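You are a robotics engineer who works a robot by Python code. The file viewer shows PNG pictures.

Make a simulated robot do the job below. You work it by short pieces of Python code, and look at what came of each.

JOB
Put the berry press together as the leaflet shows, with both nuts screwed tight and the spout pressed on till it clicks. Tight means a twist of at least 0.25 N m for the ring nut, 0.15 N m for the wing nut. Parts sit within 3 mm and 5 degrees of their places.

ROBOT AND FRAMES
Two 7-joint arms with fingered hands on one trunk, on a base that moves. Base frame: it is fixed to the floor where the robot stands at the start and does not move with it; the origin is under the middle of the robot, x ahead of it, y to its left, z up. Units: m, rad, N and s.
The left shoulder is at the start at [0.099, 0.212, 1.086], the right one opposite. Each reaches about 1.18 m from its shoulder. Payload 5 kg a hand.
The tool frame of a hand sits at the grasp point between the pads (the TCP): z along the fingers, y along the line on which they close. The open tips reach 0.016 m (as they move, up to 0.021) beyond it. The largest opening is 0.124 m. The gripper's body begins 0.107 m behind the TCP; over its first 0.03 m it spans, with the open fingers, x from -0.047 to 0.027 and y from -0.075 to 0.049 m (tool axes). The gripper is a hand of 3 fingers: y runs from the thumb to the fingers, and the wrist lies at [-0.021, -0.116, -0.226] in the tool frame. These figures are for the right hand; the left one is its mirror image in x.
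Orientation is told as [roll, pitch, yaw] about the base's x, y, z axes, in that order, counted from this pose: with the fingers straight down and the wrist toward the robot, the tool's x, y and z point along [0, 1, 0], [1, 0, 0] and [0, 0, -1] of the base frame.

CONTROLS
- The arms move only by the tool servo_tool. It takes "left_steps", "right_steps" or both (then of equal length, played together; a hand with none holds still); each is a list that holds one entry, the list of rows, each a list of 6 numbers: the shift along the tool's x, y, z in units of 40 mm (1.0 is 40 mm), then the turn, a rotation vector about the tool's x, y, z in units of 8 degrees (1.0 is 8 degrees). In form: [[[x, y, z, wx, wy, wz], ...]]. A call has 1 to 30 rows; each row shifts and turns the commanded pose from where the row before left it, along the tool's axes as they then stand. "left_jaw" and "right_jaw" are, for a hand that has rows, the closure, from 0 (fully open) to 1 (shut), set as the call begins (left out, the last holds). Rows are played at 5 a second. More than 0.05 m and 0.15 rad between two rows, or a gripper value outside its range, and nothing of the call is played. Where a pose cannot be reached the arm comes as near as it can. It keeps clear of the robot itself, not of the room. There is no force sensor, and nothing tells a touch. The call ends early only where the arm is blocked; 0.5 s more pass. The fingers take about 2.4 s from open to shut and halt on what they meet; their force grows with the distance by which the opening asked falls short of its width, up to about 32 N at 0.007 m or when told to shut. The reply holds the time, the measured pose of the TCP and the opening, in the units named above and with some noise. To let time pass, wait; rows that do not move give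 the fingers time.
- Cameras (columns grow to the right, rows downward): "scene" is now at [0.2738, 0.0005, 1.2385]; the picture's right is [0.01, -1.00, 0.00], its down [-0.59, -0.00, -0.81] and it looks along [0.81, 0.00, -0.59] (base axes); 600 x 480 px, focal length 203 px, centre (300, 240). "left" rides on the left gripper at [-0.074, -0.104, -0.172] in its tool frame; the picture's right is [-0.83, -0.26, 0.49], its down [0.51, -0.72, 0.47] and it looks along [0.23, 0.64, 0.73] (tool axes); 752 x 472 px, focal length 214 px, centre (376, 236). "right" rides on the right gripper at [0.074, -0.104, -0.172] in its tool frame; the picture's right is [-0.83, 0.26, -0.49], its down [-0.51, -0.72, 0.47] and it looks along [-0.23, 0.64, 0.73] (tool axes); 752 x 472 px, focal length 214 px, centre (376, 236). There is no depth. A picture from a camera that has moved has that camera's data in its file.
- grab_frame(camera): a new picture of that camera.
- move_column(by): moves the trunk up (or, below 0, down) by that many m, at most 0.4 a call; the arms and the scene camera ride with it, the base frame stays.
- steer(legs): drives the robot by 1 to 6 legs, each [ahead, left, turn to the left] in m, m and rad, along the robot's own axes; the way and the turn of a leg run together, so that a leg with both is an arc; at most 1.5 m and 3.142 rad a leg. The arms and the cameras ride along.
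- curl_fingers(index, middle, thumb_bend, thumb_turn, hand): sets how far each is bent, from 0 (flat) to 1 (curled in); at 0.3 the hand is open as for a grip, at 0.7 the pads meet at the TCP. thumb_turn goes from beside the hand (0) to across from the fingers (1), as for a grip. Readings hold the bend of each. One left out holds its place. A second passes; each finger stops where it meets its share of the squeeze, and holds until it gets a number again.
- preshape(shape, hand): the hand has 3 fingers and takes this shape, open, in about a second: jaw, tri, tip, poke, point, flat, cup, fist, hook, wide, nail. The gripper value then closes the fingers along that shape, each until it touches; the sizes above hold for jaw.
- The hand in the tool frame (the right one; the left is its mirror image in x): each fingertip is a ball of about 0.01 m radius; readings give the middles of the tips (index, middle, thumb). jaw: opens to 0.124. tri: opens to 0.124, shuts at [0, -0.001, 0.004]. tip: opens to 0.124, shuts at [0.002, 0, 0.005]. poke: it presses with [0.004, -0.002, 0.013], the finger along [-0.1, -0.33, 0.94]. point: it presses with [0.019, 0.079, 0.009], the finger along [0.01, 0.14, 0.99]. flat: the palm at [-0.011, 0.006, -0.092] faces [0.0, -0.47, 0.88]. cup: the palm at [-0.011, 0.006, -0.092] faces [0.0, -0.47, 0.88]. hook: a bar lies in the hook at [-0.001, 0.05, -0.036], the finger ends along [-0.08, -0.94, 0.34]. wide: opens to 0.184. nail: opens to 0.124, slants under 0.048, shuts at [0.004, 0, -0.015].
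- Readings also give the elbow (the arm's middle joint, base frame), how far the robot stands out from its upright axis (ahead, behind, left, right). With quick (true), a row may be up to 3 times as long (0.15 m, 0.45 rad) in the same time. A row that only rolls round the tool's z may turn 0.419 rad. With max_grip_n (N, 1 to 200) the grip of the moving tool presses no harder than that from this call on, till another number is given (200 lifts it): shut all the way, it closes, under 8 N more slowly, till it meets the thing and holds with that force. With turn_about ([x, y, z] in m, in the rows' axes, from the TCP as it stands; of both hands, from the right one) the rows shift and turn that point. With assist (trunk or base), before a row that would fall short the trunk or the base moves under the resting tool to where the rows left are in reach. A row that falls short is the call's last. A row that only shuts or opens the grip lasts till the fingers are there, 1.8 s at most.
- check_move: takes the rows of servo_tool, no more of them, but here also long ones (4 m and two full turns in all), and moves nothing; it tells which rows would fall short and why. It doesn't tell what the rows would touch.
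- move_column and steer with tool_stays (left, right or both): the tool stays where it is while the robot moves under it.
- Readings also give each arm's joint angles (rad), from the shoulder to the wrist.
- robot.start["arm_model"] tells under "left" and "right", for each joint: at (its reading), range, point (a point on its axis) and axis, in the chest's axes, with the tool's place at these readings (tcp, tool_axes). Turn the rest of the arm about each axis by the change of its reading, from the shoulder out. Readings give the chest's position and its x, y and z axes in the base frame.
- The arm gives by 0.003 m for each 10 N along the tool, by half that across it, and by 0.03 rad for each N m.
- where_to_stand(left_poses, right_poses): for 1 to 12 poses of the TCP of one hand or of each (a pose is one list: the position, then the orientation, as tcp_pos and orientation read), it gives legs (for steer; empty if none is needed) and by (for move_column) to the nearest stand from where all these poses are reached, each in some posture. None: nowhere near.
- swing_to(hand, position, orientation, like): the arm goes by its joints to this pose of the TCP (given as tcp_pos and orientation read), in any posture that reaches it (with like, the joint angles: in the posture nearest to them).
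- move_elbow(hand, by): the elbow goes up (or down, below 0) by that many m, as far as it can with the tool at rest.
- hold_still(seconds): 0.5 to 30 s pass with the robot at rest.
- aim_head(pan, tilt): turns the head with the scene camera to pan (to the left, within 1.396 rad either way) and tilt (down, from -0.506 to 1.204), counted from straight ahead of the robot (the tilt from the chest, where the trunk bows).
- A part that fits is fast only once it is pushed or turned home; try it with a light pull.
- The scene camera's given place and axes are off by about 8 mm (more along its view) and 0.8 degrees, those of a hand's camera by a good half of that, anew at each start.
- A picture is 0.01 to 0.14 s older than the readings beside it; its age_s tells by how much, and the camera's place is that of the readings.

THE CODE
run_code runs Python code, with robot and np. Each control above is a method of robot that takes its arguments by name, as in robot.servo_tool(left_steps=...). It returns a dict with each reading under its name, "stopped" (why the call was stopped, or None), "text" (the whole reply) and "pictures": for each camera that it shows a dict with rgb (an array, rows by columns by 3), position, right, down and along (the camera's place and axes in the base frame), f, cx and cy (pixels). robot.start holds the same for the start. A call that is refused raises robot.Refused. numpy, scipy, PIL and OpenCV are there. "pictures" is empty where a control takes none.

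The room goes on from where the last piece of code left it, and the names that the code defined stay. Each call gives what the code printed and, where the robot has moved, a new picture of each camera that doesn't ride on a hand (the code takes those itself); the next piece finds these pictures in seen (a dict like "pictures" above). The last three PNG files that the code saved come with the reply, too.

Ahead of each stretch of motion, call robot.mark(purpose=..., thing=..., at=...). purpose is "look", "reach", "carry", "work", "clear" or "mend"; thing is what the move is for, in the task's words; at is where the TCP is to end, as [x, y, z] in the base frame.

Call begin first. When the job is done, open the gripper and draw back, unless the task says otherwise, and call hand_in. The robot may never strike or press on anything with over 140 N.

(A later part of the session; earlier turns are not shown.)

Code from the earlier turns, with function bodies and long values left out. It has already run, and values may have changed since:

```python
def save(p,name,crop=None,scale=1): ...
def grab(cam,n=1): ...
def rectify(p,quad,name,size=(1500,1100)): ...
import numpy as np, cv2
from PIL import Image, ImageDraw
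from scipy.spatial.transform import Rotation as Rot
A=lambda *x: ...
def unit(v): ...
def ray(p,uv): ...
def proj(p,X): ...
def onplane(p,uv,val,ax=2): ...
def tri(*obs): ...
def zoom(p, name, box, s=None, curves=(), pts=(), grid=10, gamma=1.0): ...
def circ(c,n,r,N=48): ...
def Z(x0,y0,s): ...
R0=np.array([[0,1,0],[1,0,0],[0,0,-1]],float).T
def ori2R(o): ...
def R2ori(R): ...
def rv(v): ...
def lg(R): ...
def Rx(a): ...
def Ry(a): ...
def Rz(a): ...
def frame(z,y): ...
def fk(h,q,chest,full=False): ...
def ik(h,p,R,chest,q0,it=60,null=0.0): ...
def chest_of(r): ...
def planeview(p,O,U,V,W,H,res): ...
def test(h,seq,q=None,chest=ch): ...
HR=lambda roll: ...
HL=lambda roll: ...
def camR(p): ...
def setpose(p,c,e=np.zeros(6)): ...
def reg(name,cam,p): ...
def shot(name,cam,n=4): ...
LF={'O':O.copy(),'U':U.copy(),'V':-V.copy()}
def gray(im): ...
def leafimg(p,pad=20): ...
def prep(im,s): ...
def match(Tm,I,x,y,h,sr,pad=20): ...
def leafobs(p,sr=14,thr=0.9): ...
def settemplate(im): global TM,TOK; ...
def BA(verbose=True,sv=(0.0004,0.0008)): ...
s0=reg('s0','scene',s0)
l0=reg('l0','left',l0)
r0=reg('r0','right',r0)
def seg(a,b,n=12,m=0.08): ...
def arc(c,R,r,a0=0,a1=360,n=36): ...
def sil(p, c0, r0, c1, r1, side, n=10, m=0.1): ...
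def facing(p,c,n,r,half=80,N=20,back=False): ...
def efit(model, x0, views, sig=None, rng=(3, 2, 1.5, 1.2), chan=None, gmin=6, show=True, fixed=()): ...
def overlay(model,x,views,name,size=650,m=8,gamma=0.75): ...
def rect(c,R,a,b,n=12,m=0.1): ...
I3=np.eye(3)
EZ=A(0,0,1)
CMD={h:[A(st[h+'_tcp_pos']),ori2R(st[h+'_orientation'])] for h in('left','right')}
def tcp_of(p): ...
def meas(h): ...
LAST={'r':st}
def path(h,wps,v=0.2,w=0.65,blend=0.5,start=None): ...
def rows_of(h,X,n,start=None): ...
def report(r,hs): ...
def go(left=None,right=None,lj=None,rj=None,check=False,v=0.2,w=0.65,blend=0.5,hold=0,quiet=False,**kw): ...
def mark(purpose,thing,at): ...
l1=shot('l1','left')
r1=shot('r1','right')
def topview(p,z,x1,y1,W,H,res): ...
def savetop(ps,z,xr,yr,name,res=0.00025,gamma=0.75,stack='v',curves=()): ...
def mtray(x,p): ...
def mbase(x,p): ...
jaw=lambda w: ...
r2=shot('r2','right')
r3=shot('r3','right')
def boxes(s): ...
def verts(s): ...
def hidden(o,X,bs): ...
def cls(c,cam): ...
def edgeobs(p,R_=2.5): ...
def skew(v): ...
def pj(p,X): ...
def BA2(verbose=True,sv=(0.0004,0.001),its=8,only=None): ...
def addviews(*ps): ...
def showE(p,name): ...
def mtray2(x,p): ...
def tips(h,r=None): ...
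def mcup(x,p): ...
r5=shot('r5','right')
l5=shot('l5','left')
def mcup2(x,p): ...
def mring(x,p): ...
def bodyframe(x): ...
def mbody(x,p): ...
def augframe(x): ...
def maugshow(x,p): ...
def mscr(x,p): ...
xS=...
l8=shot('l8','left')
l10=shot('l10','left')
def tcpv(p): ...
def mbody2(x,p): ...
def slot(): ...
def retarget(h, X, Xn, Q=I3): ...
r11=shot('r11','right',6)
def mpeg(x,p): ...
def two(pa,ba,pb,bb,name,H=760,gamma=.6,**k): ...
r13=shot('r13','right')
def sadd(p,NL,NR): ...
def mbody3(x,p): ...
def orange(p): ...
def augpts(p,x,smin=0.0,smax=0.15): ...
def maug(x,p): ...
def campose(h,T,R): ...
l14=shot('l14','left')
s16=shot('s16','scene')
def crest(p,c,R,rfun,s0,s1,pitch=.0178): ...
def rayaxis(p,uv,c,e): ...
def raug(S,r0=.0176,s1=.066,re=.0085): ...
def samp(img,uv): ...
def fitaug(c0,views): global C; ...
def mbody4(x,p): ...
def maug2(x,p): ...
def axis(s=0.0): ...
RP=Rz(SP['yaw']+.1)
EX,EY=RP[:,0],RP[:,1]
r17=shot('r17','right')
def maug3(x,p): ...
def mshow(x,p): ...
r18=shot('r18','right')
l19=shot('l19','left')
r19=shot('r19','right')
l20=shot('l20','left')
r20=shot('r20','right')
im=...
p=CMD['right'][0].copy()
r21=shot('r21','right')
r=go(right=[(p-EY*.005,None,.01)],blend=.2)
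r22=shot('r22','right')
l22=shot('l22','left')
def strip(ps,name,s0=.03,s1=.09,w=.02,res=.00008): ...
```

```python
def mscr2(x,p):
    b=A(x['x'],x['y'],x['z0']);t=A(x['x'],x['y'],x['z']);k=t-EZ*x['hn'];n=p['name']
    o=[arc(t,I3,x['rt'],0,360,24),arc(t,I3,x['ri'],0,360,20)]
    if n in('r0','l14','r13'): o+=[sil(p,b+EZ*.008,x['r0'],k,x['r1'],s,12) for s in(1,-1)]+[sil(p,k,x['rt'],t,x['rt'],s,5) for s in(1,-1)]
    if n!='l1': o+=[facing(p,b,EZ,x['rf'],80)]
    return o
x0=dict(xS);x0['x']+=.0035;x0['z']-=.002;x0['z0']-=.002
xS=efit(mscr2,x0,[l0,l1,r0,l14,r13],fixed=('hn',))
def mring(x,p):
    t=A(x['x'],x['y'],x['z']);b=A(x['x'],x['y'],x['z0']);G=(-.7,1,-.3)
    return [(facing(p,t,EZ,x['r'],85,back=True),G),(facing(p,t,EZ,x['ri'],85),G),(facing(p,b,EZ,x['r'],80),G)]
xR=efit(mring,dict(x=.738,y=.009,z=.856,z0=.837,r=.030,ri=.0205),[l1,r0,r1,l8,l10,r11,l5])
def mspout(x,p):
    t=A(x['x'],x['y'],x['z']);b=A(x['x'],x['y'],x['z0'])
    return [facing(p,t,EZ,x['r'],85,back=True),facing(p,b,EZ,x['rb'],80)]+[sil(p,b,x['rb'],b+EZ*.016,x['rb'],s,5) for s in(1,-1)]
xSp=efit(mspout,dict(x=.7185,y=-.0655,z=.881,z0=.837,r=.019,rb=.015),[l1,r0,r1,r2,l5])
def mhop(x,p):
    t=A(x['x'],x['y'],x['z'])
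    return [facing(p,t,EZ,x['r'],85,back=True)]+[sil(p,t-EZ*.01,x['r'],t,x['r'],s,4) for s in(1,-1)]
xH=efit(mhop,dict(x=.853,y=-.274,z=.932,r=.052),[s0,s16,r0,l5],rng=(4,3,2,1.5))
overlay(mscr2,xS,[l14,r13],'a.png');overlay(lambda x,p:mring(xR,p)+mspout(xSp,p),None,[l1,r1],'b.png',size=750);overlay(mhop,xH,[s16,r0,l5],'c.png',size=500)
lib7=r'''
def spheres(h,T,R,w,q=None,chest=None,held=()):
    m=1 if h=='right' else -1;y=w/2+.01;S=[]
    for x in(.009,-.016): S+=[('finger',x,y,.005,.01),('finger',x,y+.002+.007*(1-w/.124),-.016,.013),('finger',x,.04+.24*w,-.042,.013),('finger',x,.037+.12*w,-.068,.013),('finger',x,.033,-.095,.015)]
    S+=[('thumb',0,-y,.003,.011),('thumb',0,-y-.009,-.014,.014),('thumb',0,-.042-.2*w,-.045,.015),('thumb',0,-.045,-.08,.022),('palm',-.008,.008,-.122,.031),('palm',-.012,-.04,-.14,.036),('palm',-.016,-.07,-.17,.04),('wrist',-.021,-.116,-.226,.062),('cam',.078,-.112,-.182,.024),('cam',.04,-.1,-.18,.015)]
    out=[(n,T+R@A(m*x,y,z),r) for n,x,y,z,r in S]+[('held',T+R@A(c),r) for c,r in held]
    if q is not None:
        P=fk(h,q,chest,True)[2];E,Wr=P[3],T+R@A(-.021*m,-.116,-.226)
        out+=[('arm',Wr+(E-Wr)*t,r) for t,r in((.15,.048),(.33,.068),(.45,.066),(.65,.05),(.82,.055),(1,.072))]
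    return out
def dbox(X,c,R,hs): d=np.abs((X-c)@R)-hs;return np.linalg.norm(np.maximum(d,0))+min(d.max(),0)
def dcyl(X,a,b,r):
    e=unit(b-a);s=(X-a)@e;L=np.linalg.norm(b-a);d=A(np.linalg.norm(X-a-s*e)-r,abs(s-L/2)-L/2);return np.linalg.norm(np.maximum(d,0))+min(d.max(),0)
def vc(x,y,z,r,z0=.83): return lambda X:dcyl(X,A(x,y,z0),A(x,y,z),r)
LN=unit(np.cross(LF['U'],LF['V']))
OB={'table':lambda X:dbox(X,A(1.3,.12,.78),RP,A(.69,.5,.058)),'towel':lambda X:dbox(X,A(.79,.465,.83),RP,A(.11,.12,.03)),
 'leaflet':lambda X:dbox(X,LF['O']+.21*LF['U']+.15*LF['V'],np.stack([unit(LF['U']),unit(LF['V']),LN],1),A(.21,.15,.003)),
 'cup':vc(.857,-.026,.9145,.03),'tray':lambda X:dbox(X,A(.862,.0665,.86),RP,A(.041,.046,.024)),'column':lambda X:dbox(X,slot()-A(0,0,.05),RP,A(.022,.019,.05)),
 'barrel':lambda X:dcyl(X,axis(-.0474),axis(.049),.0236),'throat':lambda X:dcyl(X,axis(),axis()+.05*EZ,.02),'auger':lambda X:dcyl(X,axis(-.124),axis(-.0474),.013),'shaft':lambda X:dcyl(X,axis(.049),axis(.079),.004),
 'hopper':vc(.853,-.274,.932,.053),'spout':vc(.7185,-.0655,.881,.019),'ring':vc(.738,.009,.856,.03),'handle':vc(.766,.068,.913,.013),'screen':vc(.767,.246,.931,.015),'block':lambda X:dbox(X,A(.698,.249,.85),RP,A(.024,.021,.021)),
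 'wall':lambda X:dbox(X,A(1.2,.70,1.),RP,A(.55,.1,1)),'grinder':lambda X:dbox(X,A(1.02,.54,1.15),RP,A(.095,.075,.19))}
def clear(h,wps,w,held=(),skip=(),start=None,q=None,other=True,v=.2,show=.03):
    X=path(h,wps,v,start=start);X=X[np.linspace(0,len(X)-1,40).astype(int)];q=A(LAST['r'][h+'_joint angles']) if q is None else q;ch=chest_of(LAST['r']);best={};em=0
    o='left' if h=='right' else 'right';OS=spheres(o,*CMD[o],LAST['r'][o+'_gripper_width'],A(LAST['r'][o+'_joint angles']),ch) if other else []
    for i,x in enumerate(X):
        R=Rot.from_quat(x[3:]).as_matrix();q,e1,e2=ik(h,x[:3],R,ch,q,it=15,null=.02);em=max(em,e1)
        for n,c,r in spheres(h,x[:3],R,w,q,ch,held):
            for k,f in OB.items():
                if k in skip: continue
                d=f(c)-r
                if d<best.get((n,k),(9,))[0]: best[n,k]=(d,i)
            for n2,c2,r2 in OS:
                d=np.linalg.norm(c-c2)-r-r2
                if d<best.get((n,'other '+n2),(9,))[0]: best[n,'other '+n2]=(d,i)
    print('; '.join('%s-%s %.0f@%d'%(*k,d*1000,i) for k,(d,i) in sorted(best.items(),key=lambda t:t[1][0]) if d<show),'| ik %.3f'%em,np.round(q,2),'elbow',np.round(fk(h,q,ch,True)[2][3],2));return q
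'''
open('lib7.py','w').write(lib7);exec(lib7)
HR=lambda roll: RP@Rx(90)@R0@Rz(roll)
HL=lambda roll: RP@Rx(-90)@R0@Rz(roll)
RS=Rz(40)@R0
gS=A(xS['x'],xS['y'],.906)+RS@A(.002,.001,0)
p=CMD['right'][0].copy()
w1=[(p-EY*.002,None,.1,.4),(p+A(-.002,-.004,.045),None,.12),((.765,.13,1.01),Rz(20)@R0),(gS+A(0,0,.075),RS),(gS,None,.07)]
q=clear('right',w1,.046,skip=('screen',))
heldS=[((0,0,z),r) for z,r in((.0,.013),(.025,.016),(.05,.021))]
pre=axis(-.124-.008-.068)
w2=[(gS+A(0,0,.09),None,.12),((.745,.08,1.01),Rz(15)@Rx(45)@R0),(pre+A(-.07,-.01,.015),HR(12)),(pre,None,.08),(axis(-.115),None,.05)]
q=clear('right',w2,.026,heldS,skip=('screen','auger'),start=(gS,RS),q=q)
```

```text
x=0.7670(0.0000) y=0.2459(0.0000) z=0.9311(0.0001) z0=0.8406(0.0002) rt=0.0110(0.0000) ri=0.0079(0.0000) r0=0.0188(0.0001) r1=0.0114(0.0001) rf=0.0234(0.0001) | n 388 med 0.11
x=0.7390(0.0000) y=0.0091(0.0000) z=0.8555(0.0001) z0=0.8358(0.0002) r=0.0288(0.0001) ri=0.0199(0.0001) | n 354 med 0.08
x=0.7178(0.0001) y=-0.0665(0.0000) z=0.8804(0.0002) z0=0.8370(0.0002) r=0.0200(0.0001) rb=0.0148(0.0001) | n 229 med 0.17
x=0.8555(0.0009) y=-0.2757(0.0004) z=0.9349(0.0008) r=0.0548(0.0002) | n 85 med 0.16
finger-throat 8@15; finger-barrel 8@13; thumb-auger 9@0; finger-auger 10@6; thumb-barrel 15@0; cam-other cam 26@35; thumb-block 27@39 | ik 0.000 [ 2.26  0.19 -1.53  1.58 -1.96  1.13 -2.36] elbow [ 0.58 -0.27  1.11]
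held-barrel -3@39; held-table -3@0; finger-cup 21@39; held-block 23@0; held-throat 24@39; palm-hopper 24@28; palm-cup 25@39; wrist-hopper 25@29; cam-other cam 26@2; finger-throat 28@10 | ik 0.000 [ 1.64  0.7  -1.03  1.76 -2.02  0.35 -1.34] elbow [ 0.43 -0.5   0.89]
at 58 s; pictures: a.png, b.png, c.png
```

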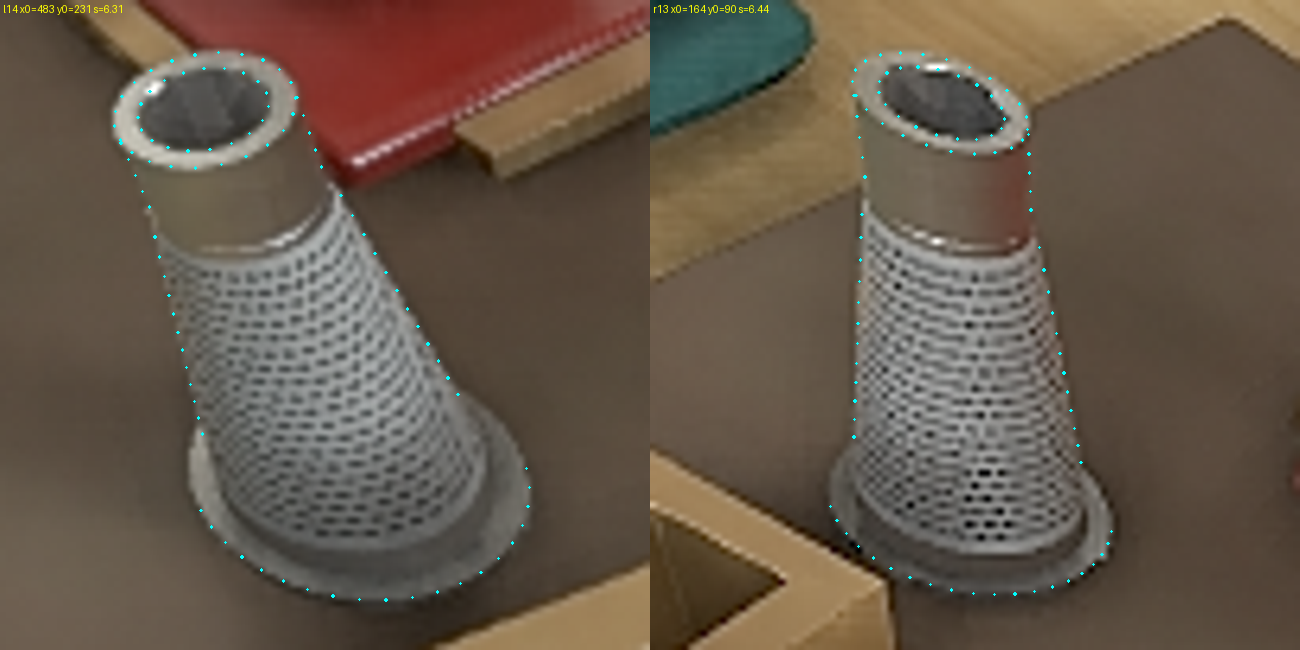

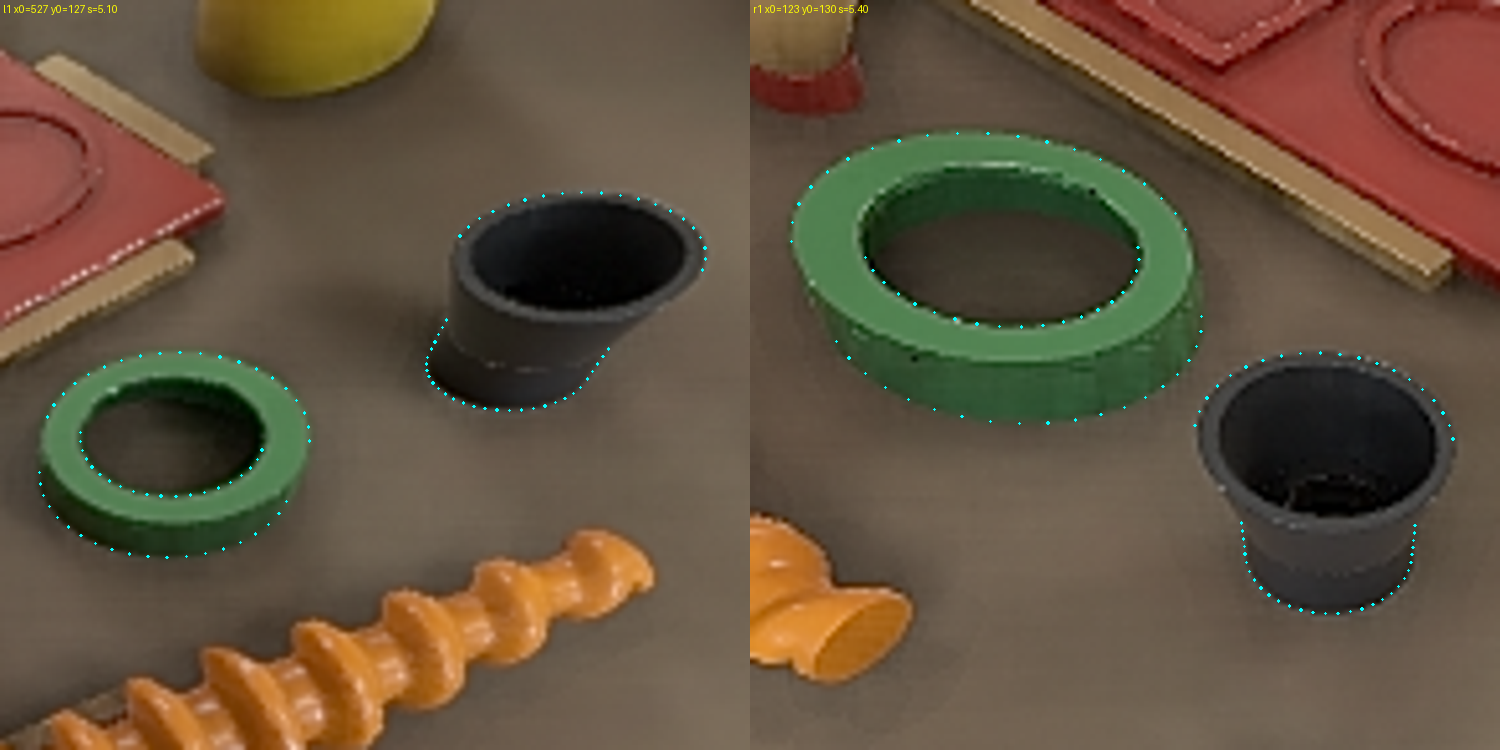

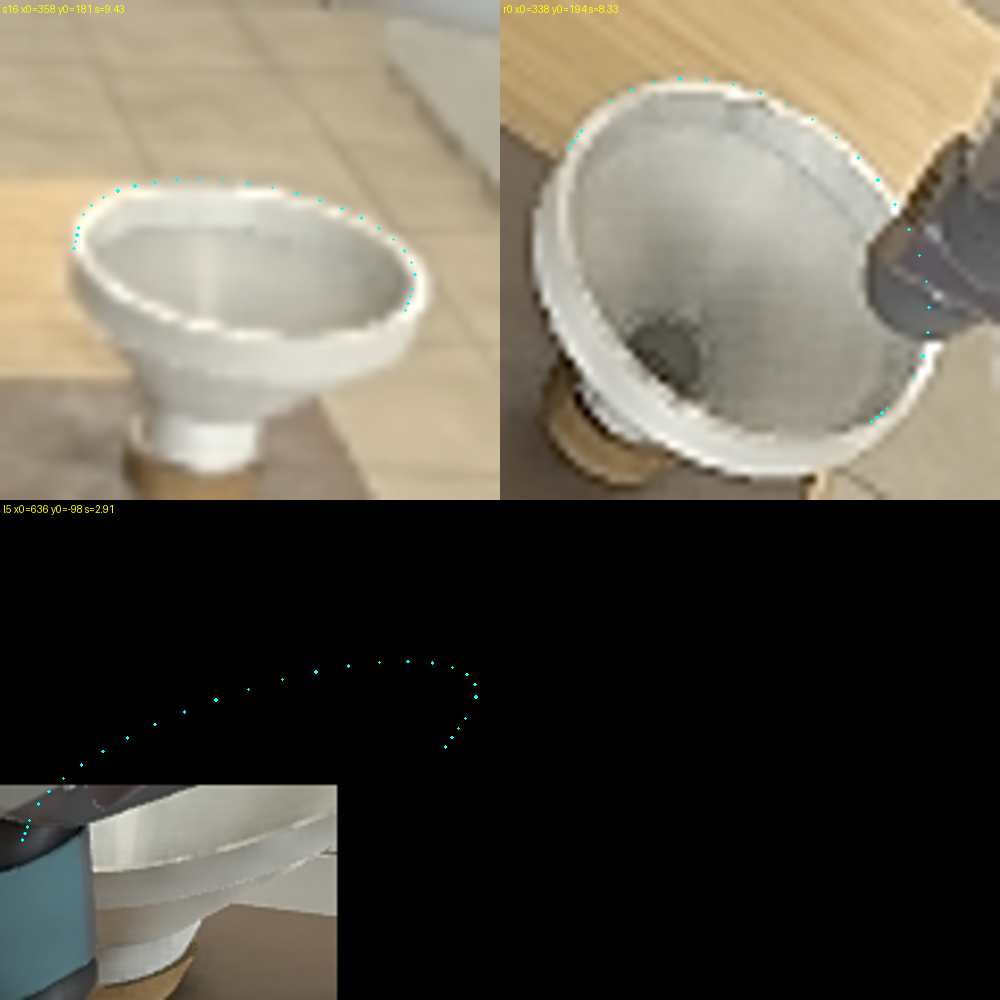

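```python
p=CMD['right'][0].copy()
w1=[(p-EY*.003,None,.1,.5),(p+A(-.002,-.008,.05),None,.12),((.765,.09,1.02),Rz(15)@R0),(gS+A(0,0,.075),RS),(gS,None,.07)]
q=clear('right',w1,.046,skip=('screen',))
go(right=w1,check=True)
mark('reach','screen',gS)
r=go(right=w1,rj=jaw(.046))
r23=shot('r23','right');l23=shot('l23','left')
addviews(r23,l23)
tp=tips('right');print(tp)
zoom(r23,'a.png',(300,200,450,360),gamma=.6,curves=[circ(t,t-r23['position'],.01) for t in tp]);save(l23,'b.png',None,1.8)
```

```text
thumb-auger 9@0; finger-barrel 9@0; finger-auger 10@6; thumb-barrel 15@0; cam-other cam 26@35; finger-throat 26@20; thumb-block 27@39 | ik 0.000 [ 2.26  0.19 -1.53  1.58 -1.96  1.13 -2.36] elbow [ 0.58 -0.27  1.11]
20 rows: every row is in reach
right fingertips at the last pose, as now bent (base frame): [[0.777, 0.268, 0.9], [0.791, 0.248, 0.9], [0.751, 0.235, 0.902]]
right tcp [0.7644 0.2492 0.9042] err mm [-2.1  1.1 -1.8] deg [0.13 0.06 0.14] w 0.047 elbow [ 0.57 -0.27  1.06] q [ 2.14  0.18 -1.39  1.58 -2.05  1.24 -2.42] t 63.6
scene [  9.8   0.1 -15.2 -11.4  -2.9   3.6] +- [1.  0.9 0.7 1.  1.2 0.7]
left [ 0.9 -2.8  2.  -6.5 -3.7  1.7] +- [0.6 0.5 0.5 0.5 0.5 0.5]
right [-1.6 -0.3  5.2 -1.6 -4.2 -0.6] +- [0.5 0.5 0.5 0.5 0.4 0.5]
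r23 10 0.04 19 0.07 [ 0.1 -0.1  0.2 -0.  -0.3  1. ]
l23 33 0.04 22 0.18 [-0.6  0.1  0.5 -0.8 -1.  -0.5]
{'x': np.float64(0.8625), 'y': np.float64(0.0672), 'yaw': np.float64(-3.3345), 'zt': np.float64(0.8446), 'mz': np.float64(0.8359), 'cz': np.float64(0.9421)}
[[0.7849 0.277  0.8992]
 [0.7992 0.2587 0.8994]
 [0.7381 0.2276 0.9009]]
a.png box (300, 200, 450, 360) scale 7.5
at 64 s; pictures: scene, a.png, b.png
```

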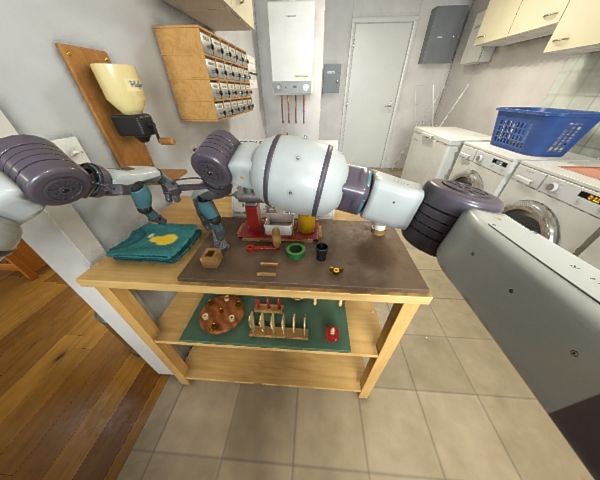

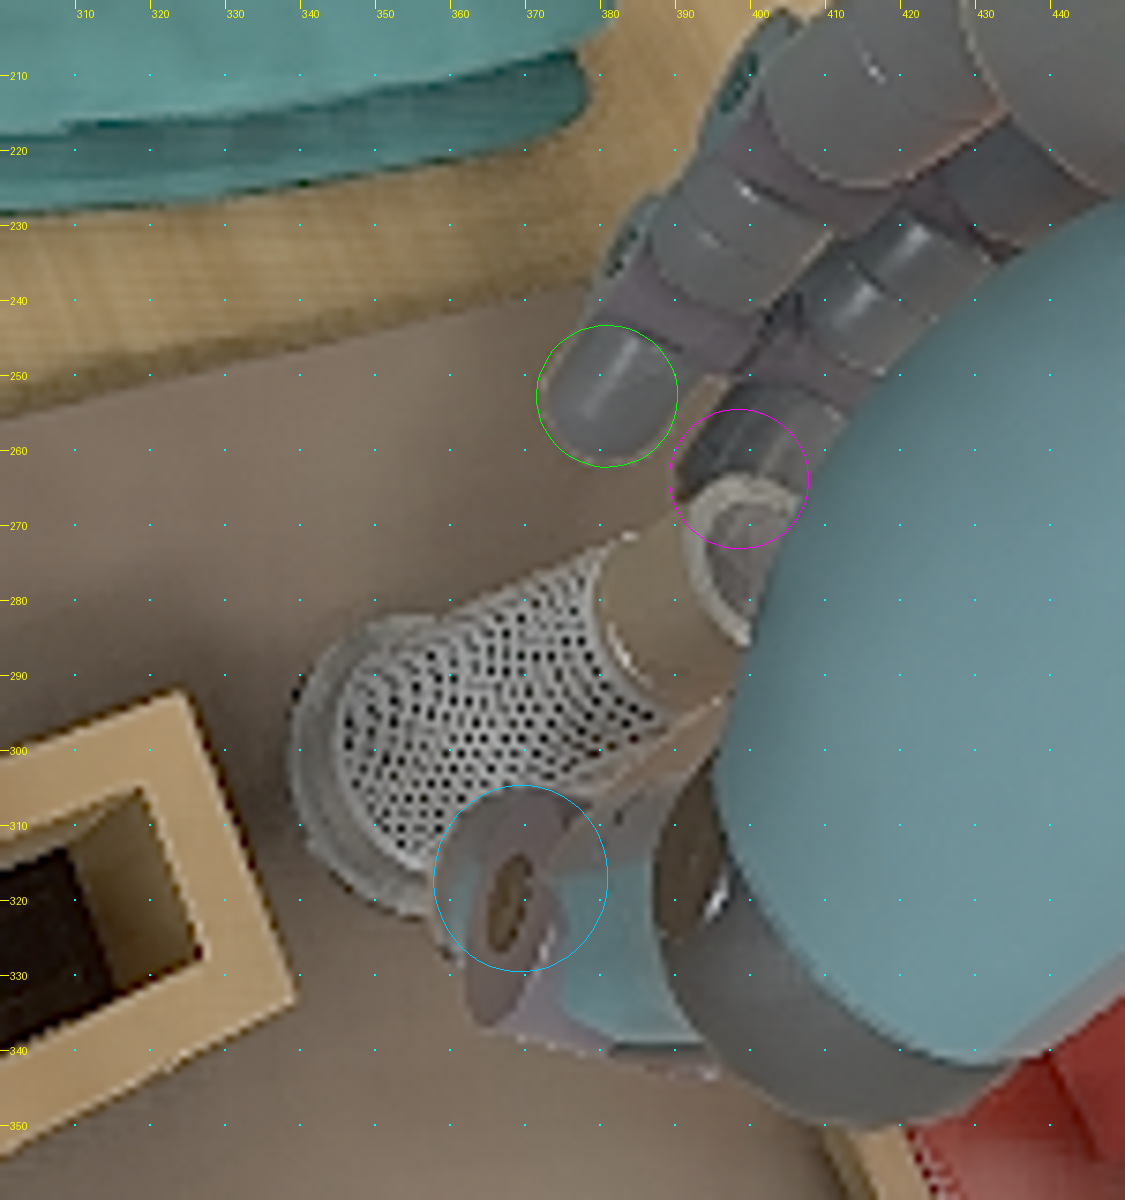

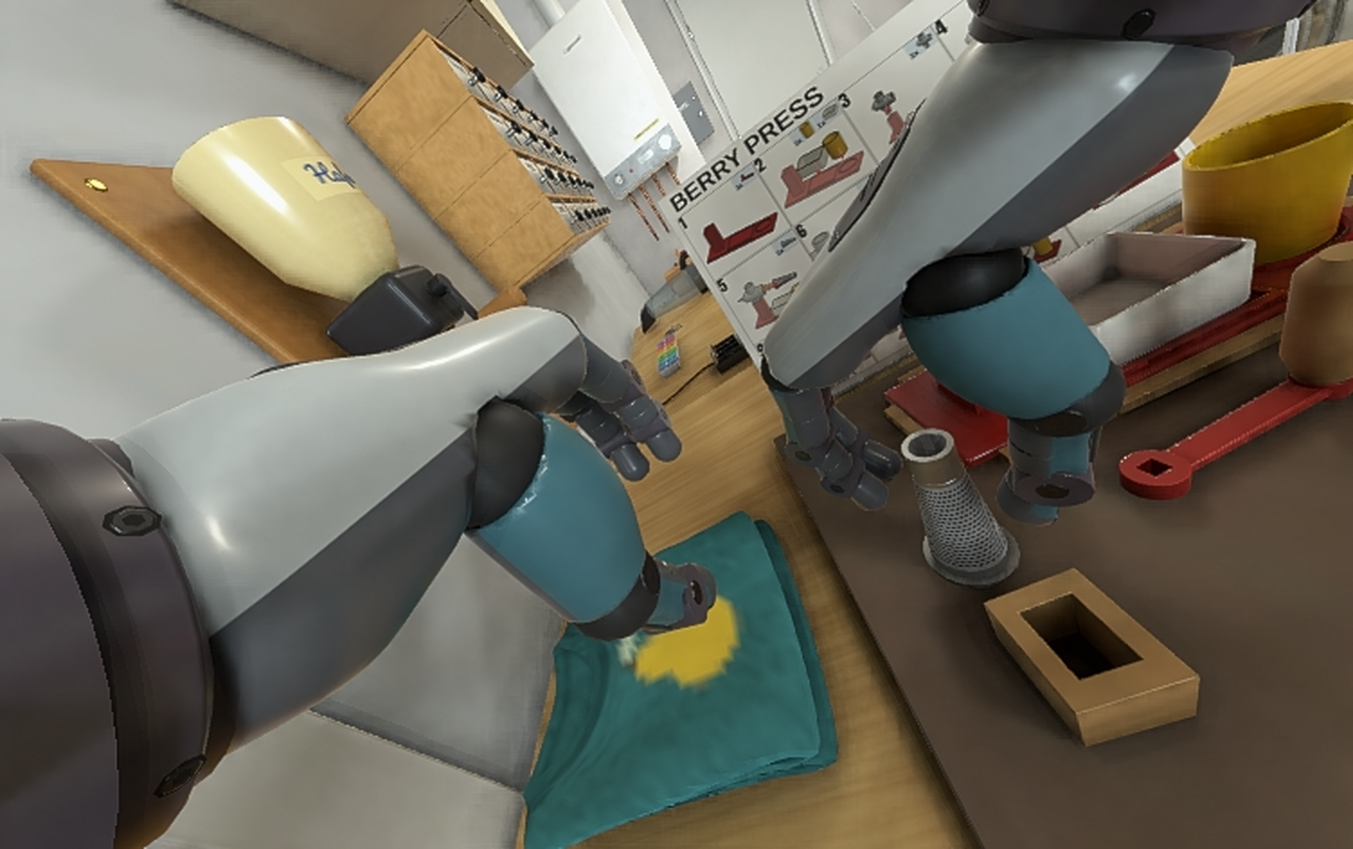

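```python
r=go(right=[],rj=1,max_grip_n=15); print(r['right_fingertips'],r['right_bend'])
r24=shot('r24','right');l24=shot('l24','left')
addviews(r24,l24)
def scrframe(x): return A(x['x'],x['y'],x['z']),Rx(x['rx'])@Ry(x['ry'])
def mscr3(x,p):
    b,R=scrframe(x);n=R[:,2];t=b+n*.0905;k=t-n*.018
    if p['cam']=='left': return [arc(t,R,.011,0,360,24),arc(t,R,.0079,0,360,20),facing(p,b,n,.0234,80)]+[sil(p,b+n*.008,.0188,b+n*.04,.0151,s,8) for s in(1,-1)]
    return [facing(p,b,n,.0234,80)[:15],facing(p,t,n,.0079,70)[:12]]
x3=efit(mscr3,dict(x=.767,y=.2459,z=.8406,rx=0,ry=0),[l24,r24],rng=(3,2,1.5,1.2))
overlay(mscr3,x3,[l24,r24],'a.png',m=25)
```

```text
right tcp [0.7642 0.2493 0.9048] err mm [-2.2  1.2 -1.2] deg [0.14 0.01 0.17] w 0.014 elbow [ 0.57 -0.27  1.06] q [ 2.14  0.18 -1.39  1.58 -2.05  1.24 -2.42] t 65.6
[[0.0082, 0.0134, 0.0047], [-0.0142, 0.015, 0.0049], [0.0007, -0.022, 0.0041]] [0.68, 0.66, 0.63, 1.0]
scene [  9.8  -0.1 -15.2 -11.4  -2.9   3.5] +- [0.9 0.9 0.7 1.  1.2 0.7]
left [ 0.8 -3.   1.9 -6.4 -3.7  1.7] +- [0.5 0.4 0.5 0.5 0.5 0.5]
right [-1.5 -0.4  5.1 -1.6 -4.2 -0.7] +- [0.4 0.4 0.5 0.4 0.4 0.5]
r24 10 0.03 17 0.06 [ 0.  -0.1 -0.   0.1 -0.2  0.7]
l24 32 0.04 21 0.19 [-0.5  0.1  0.4 -0.7 -1.  -0.4]
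{'x': np.float64(0.8626), 'y': np.float64(0.0672), 'yaw': np.float64(-3.3356), 'zt': np.float64(0.8448), 'mz': np.float64(0.836), 'cz': np.float64(0.9423)}
x=0.7659(0.0002) y=0.2435(0.0001) z=0.8403(0.0004) rx=-2.1623(0.0988) ry=-0.0791(0.1518) | n 82 med 0.20
at 66 s; pictures: scene, a.png
```

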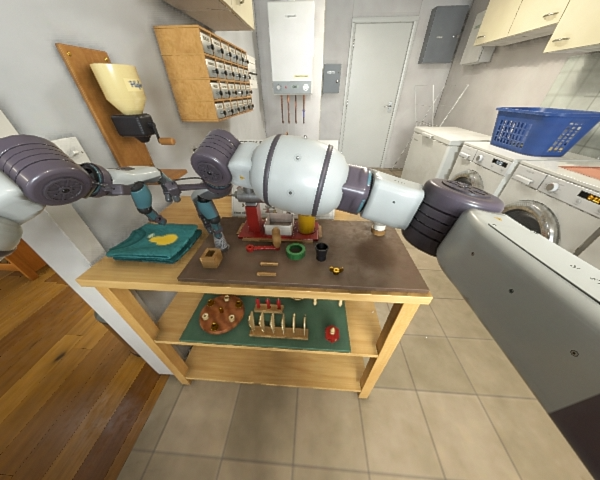

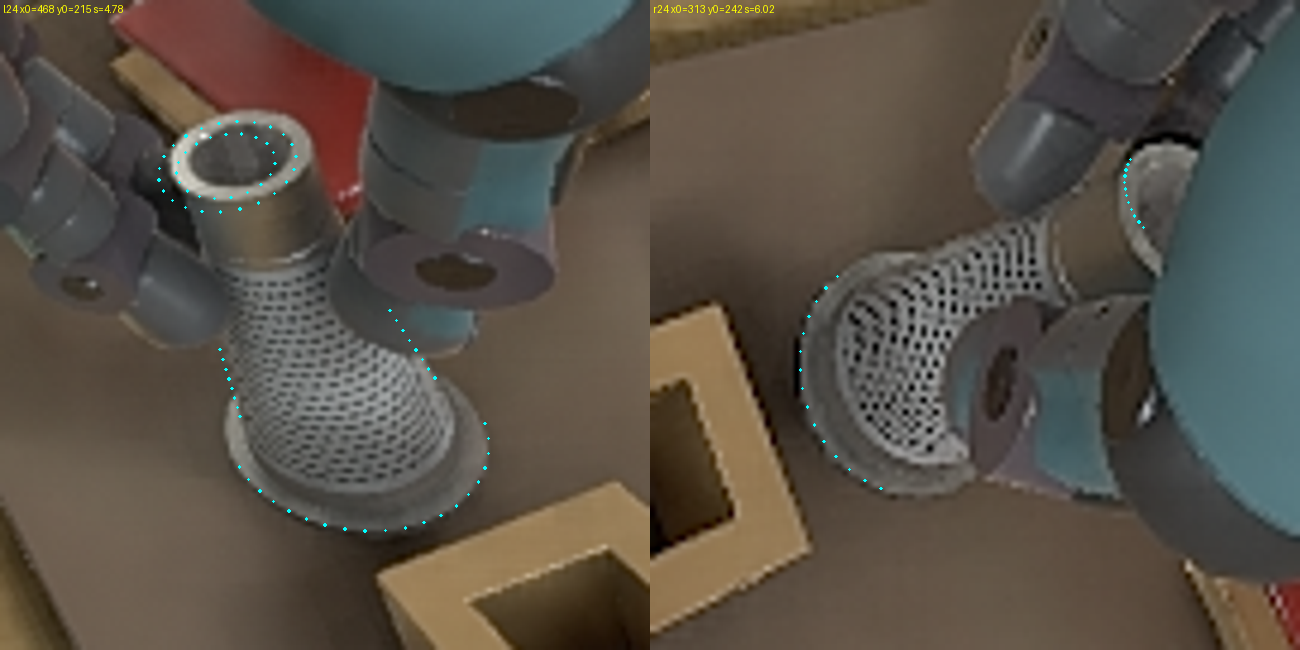

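```python
x3=efit(mscr3,dict(x=.7659,y=.2435,z=.8406,rx=0,ry=0),[l24,r24],rng=(2,1.5,1.2))
overlay(mscr3,x3,[l24,r24],'a.png',m=25)
b,R=scrframe(x3);T,Rt=tcpv(r24);held_b=Rt.T@(b-T);held_n=Rt.T@(-R[:,2]);print(held_b,held_n)
def align(a,b):
    v=np.cross(a,b);return rv(unit(v)*np.arctan2(np.linalg.norm(v),a@b)) if np.linalg.norm(v)>1e-9 else I3
def posefor(Rnom,pt,nt,X,n):
    R=align(Rnom@nt,n)@Rnom;return A(X)-R@pt,R
pre,Rpre=posefor(HR(12),held_b,held_n,axis(-.124-.012),EY);p=CMD['right'][0].copy()
w2=[(p+A(0,0,.09),None,.12),((.745,.08,1.01),Rz(15)@Rx(45)@R0),(pre+A(-.07,-.01,.015),Rpre),(pre,None,.08)]
q=clear('right',w2,.026,heldS,skip=('screen',))
go(right=w2,check=True)
```

```text
x=0.7657(0.0002) y=0.2439(0.0001) z=0.8409(0.0004) rx=-0.0342(0.0846) ry=0.0264(0.1160) | n 103 med 0.18
[-0.0052 -0.0025  0.0639] [-0.0021 -0.0024  1.    ]
held-table -3@0; held-auger 5@39; palm-hopper 22@39; held-block 23@0; wrist-hopper 24@39; cam-other cam 26@2; finger-throat 29@14 | ik 0.000 [ 1.59  0.83 -0.95  1.76 -1.63  0.35 -1.71] elbow [ 0.39 -0.54  0.9 ]
25 rows: every row is in reach
right fingertips at the last pose, as now bent (base frame): [[0.875, -0.042, 0.981], [0.872, -0.042, 0.958], [0.839, -0.041, 0.98]]
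at 66 s; pictures: scene, a.png
```

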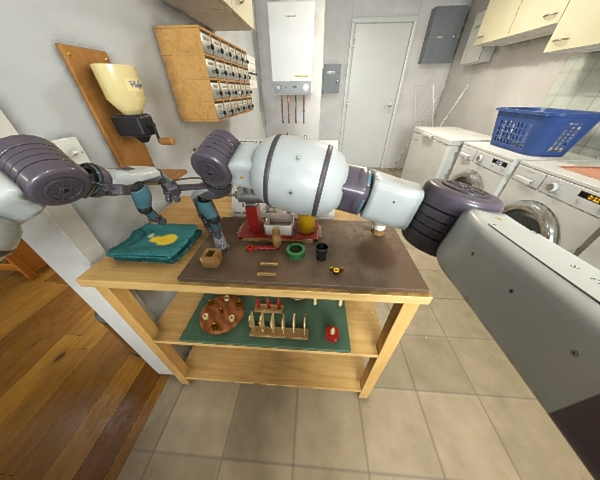

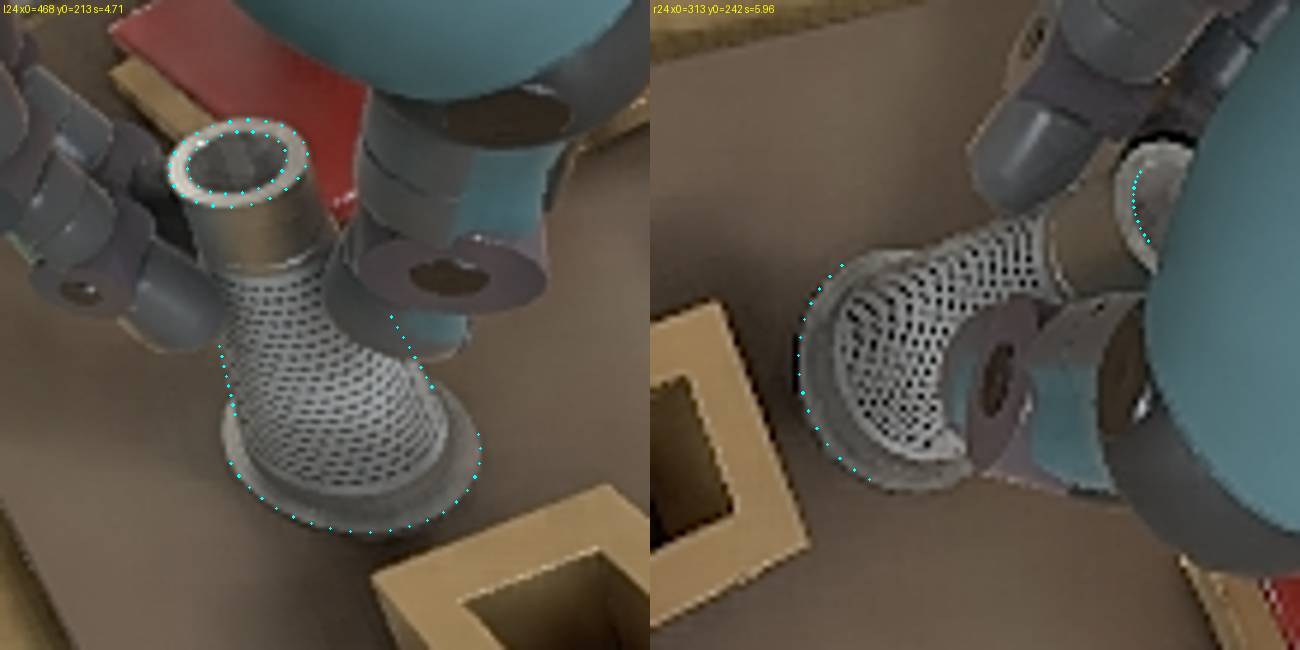

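```python
mark('carry','screen',pre)
r=go(right=w2); print(r['right_fingertips'])
r25=shot('r25','right');l25=shot('l25','left');s25=shot('s25','scene')
addviews(r25,l25,s25)
save(r25,'a.png',None,1.8);zoom(l25,'b.png',(520,0,752,170),gamma=.7);zoom(s25,'c.png',(230,140,430,260))
```

```text
right tcp [ 0.8601 -0.0475  0.9767] err mm [ 0.2 -0.3  0. ] deg [-0.16 -0.12  0.03] w 0.0141 elbow [ 0.39 -0.52  0.86] q [ 1.48  0.76 -0.77  1.76 -1.69  0.47 -1.74] t 70.9
[[0.0079, 0.0122, 0.0047], [-0.016, 0.0157, 0.0044], [0.0001, -0.0215, 0.0028]]
scene [ 10.1   0.7 -14.8 -11.   -2.4   3.9] +- [0.8 0.7 0.6 0.9 1.  0.6]
left [ 1.4 -3.   2.2 -6.  -3.4  2. ] +- [0.3 0.3 0.4 0.5 0.4 0.4]
right [-1.3  0.   5.7 -1.9 -3.8 -0.2] +- [0.3 0.3 0.3 0.4 0.4 0.4]
r25 56 0.05 32 0.07 [-0.2  0.4  0.   0.   0.3  0.8]
l25 62 0.03 37 0.24 [-0.8  0.2  0.5 -0.8 -0.7 -0.2]
s25 47 0.07 162 0.12 [ 0.  -0.  -0.1 -0.   0.1  0. ]
{'x': np.float64(0.8627), 'y': np.float64(0.0665), 'yaw': np.float64(-3.3658), 'zt': np.float64(0.8442), 'mz': np.float64(0.8354), 'cz': np.float64(0.9417)}
b.png box (520, 0, 752, 170) scale 6.034
c.png box (230, 140, 430, 260) scale 7.0
at 71 s; pictures: scene, a.png, b.png, c.png
```

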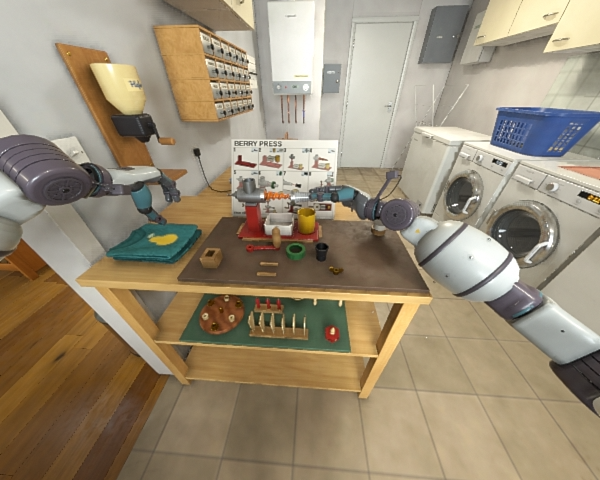

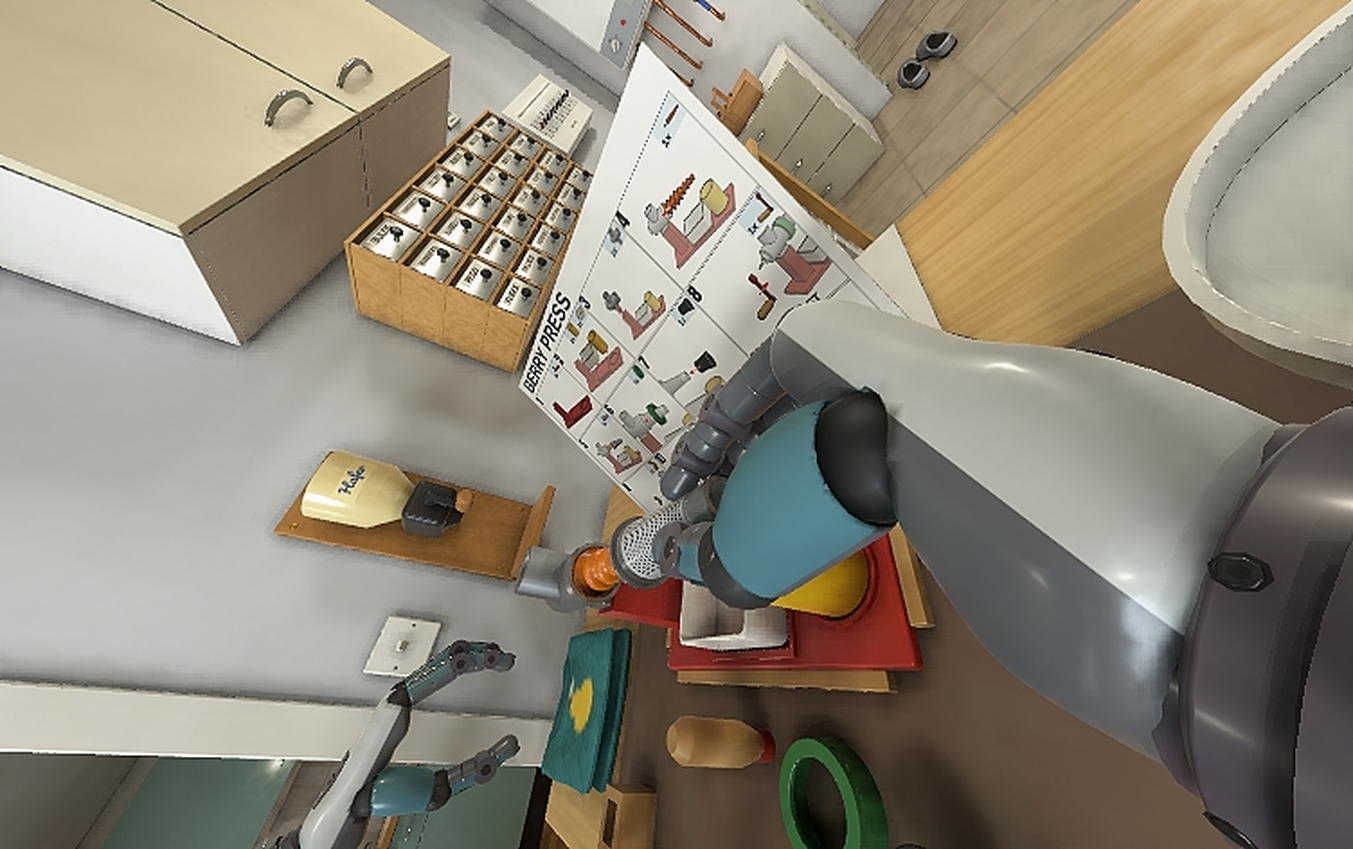

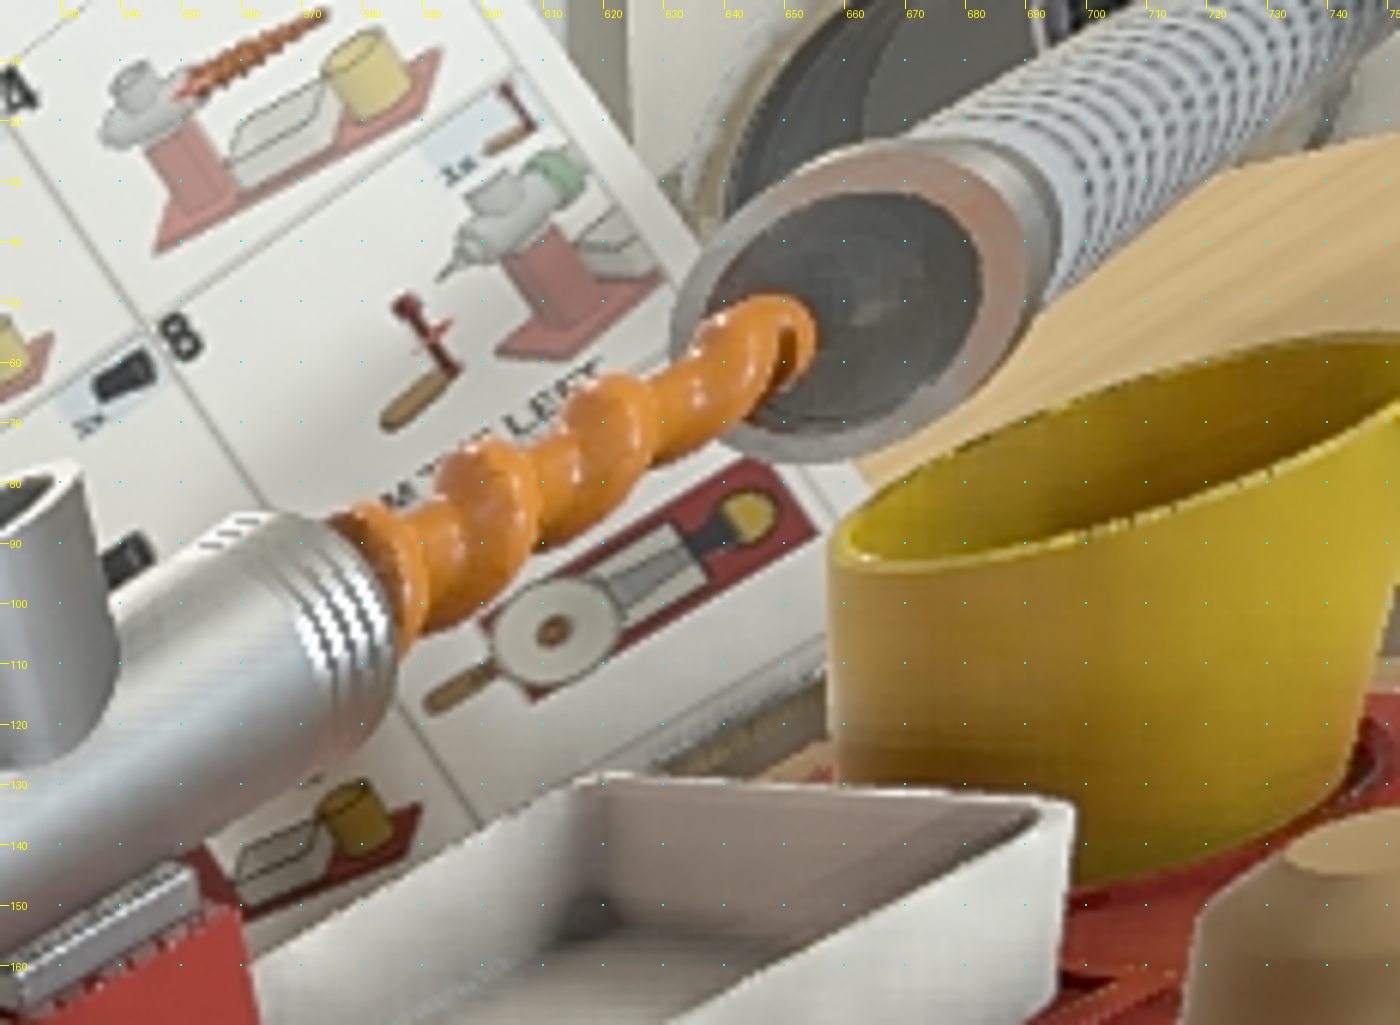

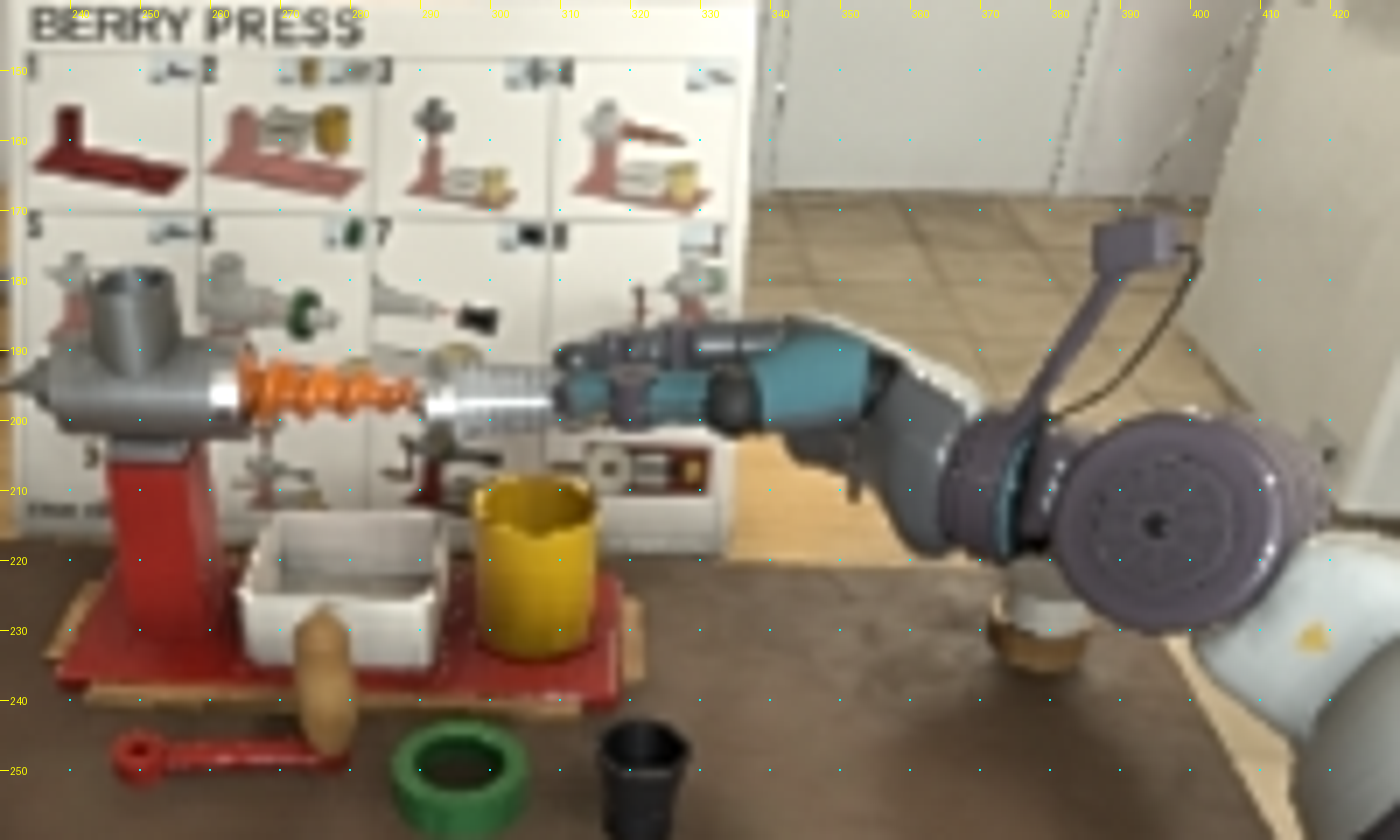

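```python
def axframe(x):
    R=RP@Rz(x['az'])@Rx(x['ax']);return axis()+RP@A(x['dx'],x['s'],x['dz']),R[:,1],np.stack([R[:,0],R[:,2],-R[:,1]],1)
def mscr4(x,p):
    f,e,Rc=axframe(x);b=f-e*x['t'];t=f-e*.0945
    if p['cam']=='left':
        return [arc(f,Rc,x['ri'],-20,270,30) if x['s']<-.125 else arc(f,Rc,x['ri'],0,1,2),facing(p,f,e,.0234,80,back=True)]+[sil(p,b-e*.012,.0183,b-e*.04,.0151,s,8) for s in(1,-1)]
    return [facing(p,b,e,.0234,80)[3:],facing(p,t,e,.0079,70)[:12]]
x0=dict(dx=0,dz=0,s=-.1325,az=0,ax=0,t=.004,ri=.0175)
overlay(mscr4,x0,[l25,r25],'a.png',m=15)
x4=efit(mscr4,x0,[l25,r25],rng=(3,2,1.5,1.2),sig=dict(t=.001,s=.002))
overlay(mscr4,x4,[l25,r25],'b.png',m=15)
two(r24,(325,250,415,340),r25,(325,250,415,340),'c.png',H=700)
```

```text
dx=-0.0033(0.0002) dz=-0.0022(0.0001) s=-0.1315(0.0002) az=2.3878(0.2090) ax=-1.9421(0.1959) t=0.0038(0.0005) ri=0.0183(0.0001) | n 84 med 0.16
c.png box (325, 250, 415, 340) scale 7.778
c.png box (325, 250, 415, 340) scale 7.778
at 71 s; pictures: a.png, b.png, c.png
```

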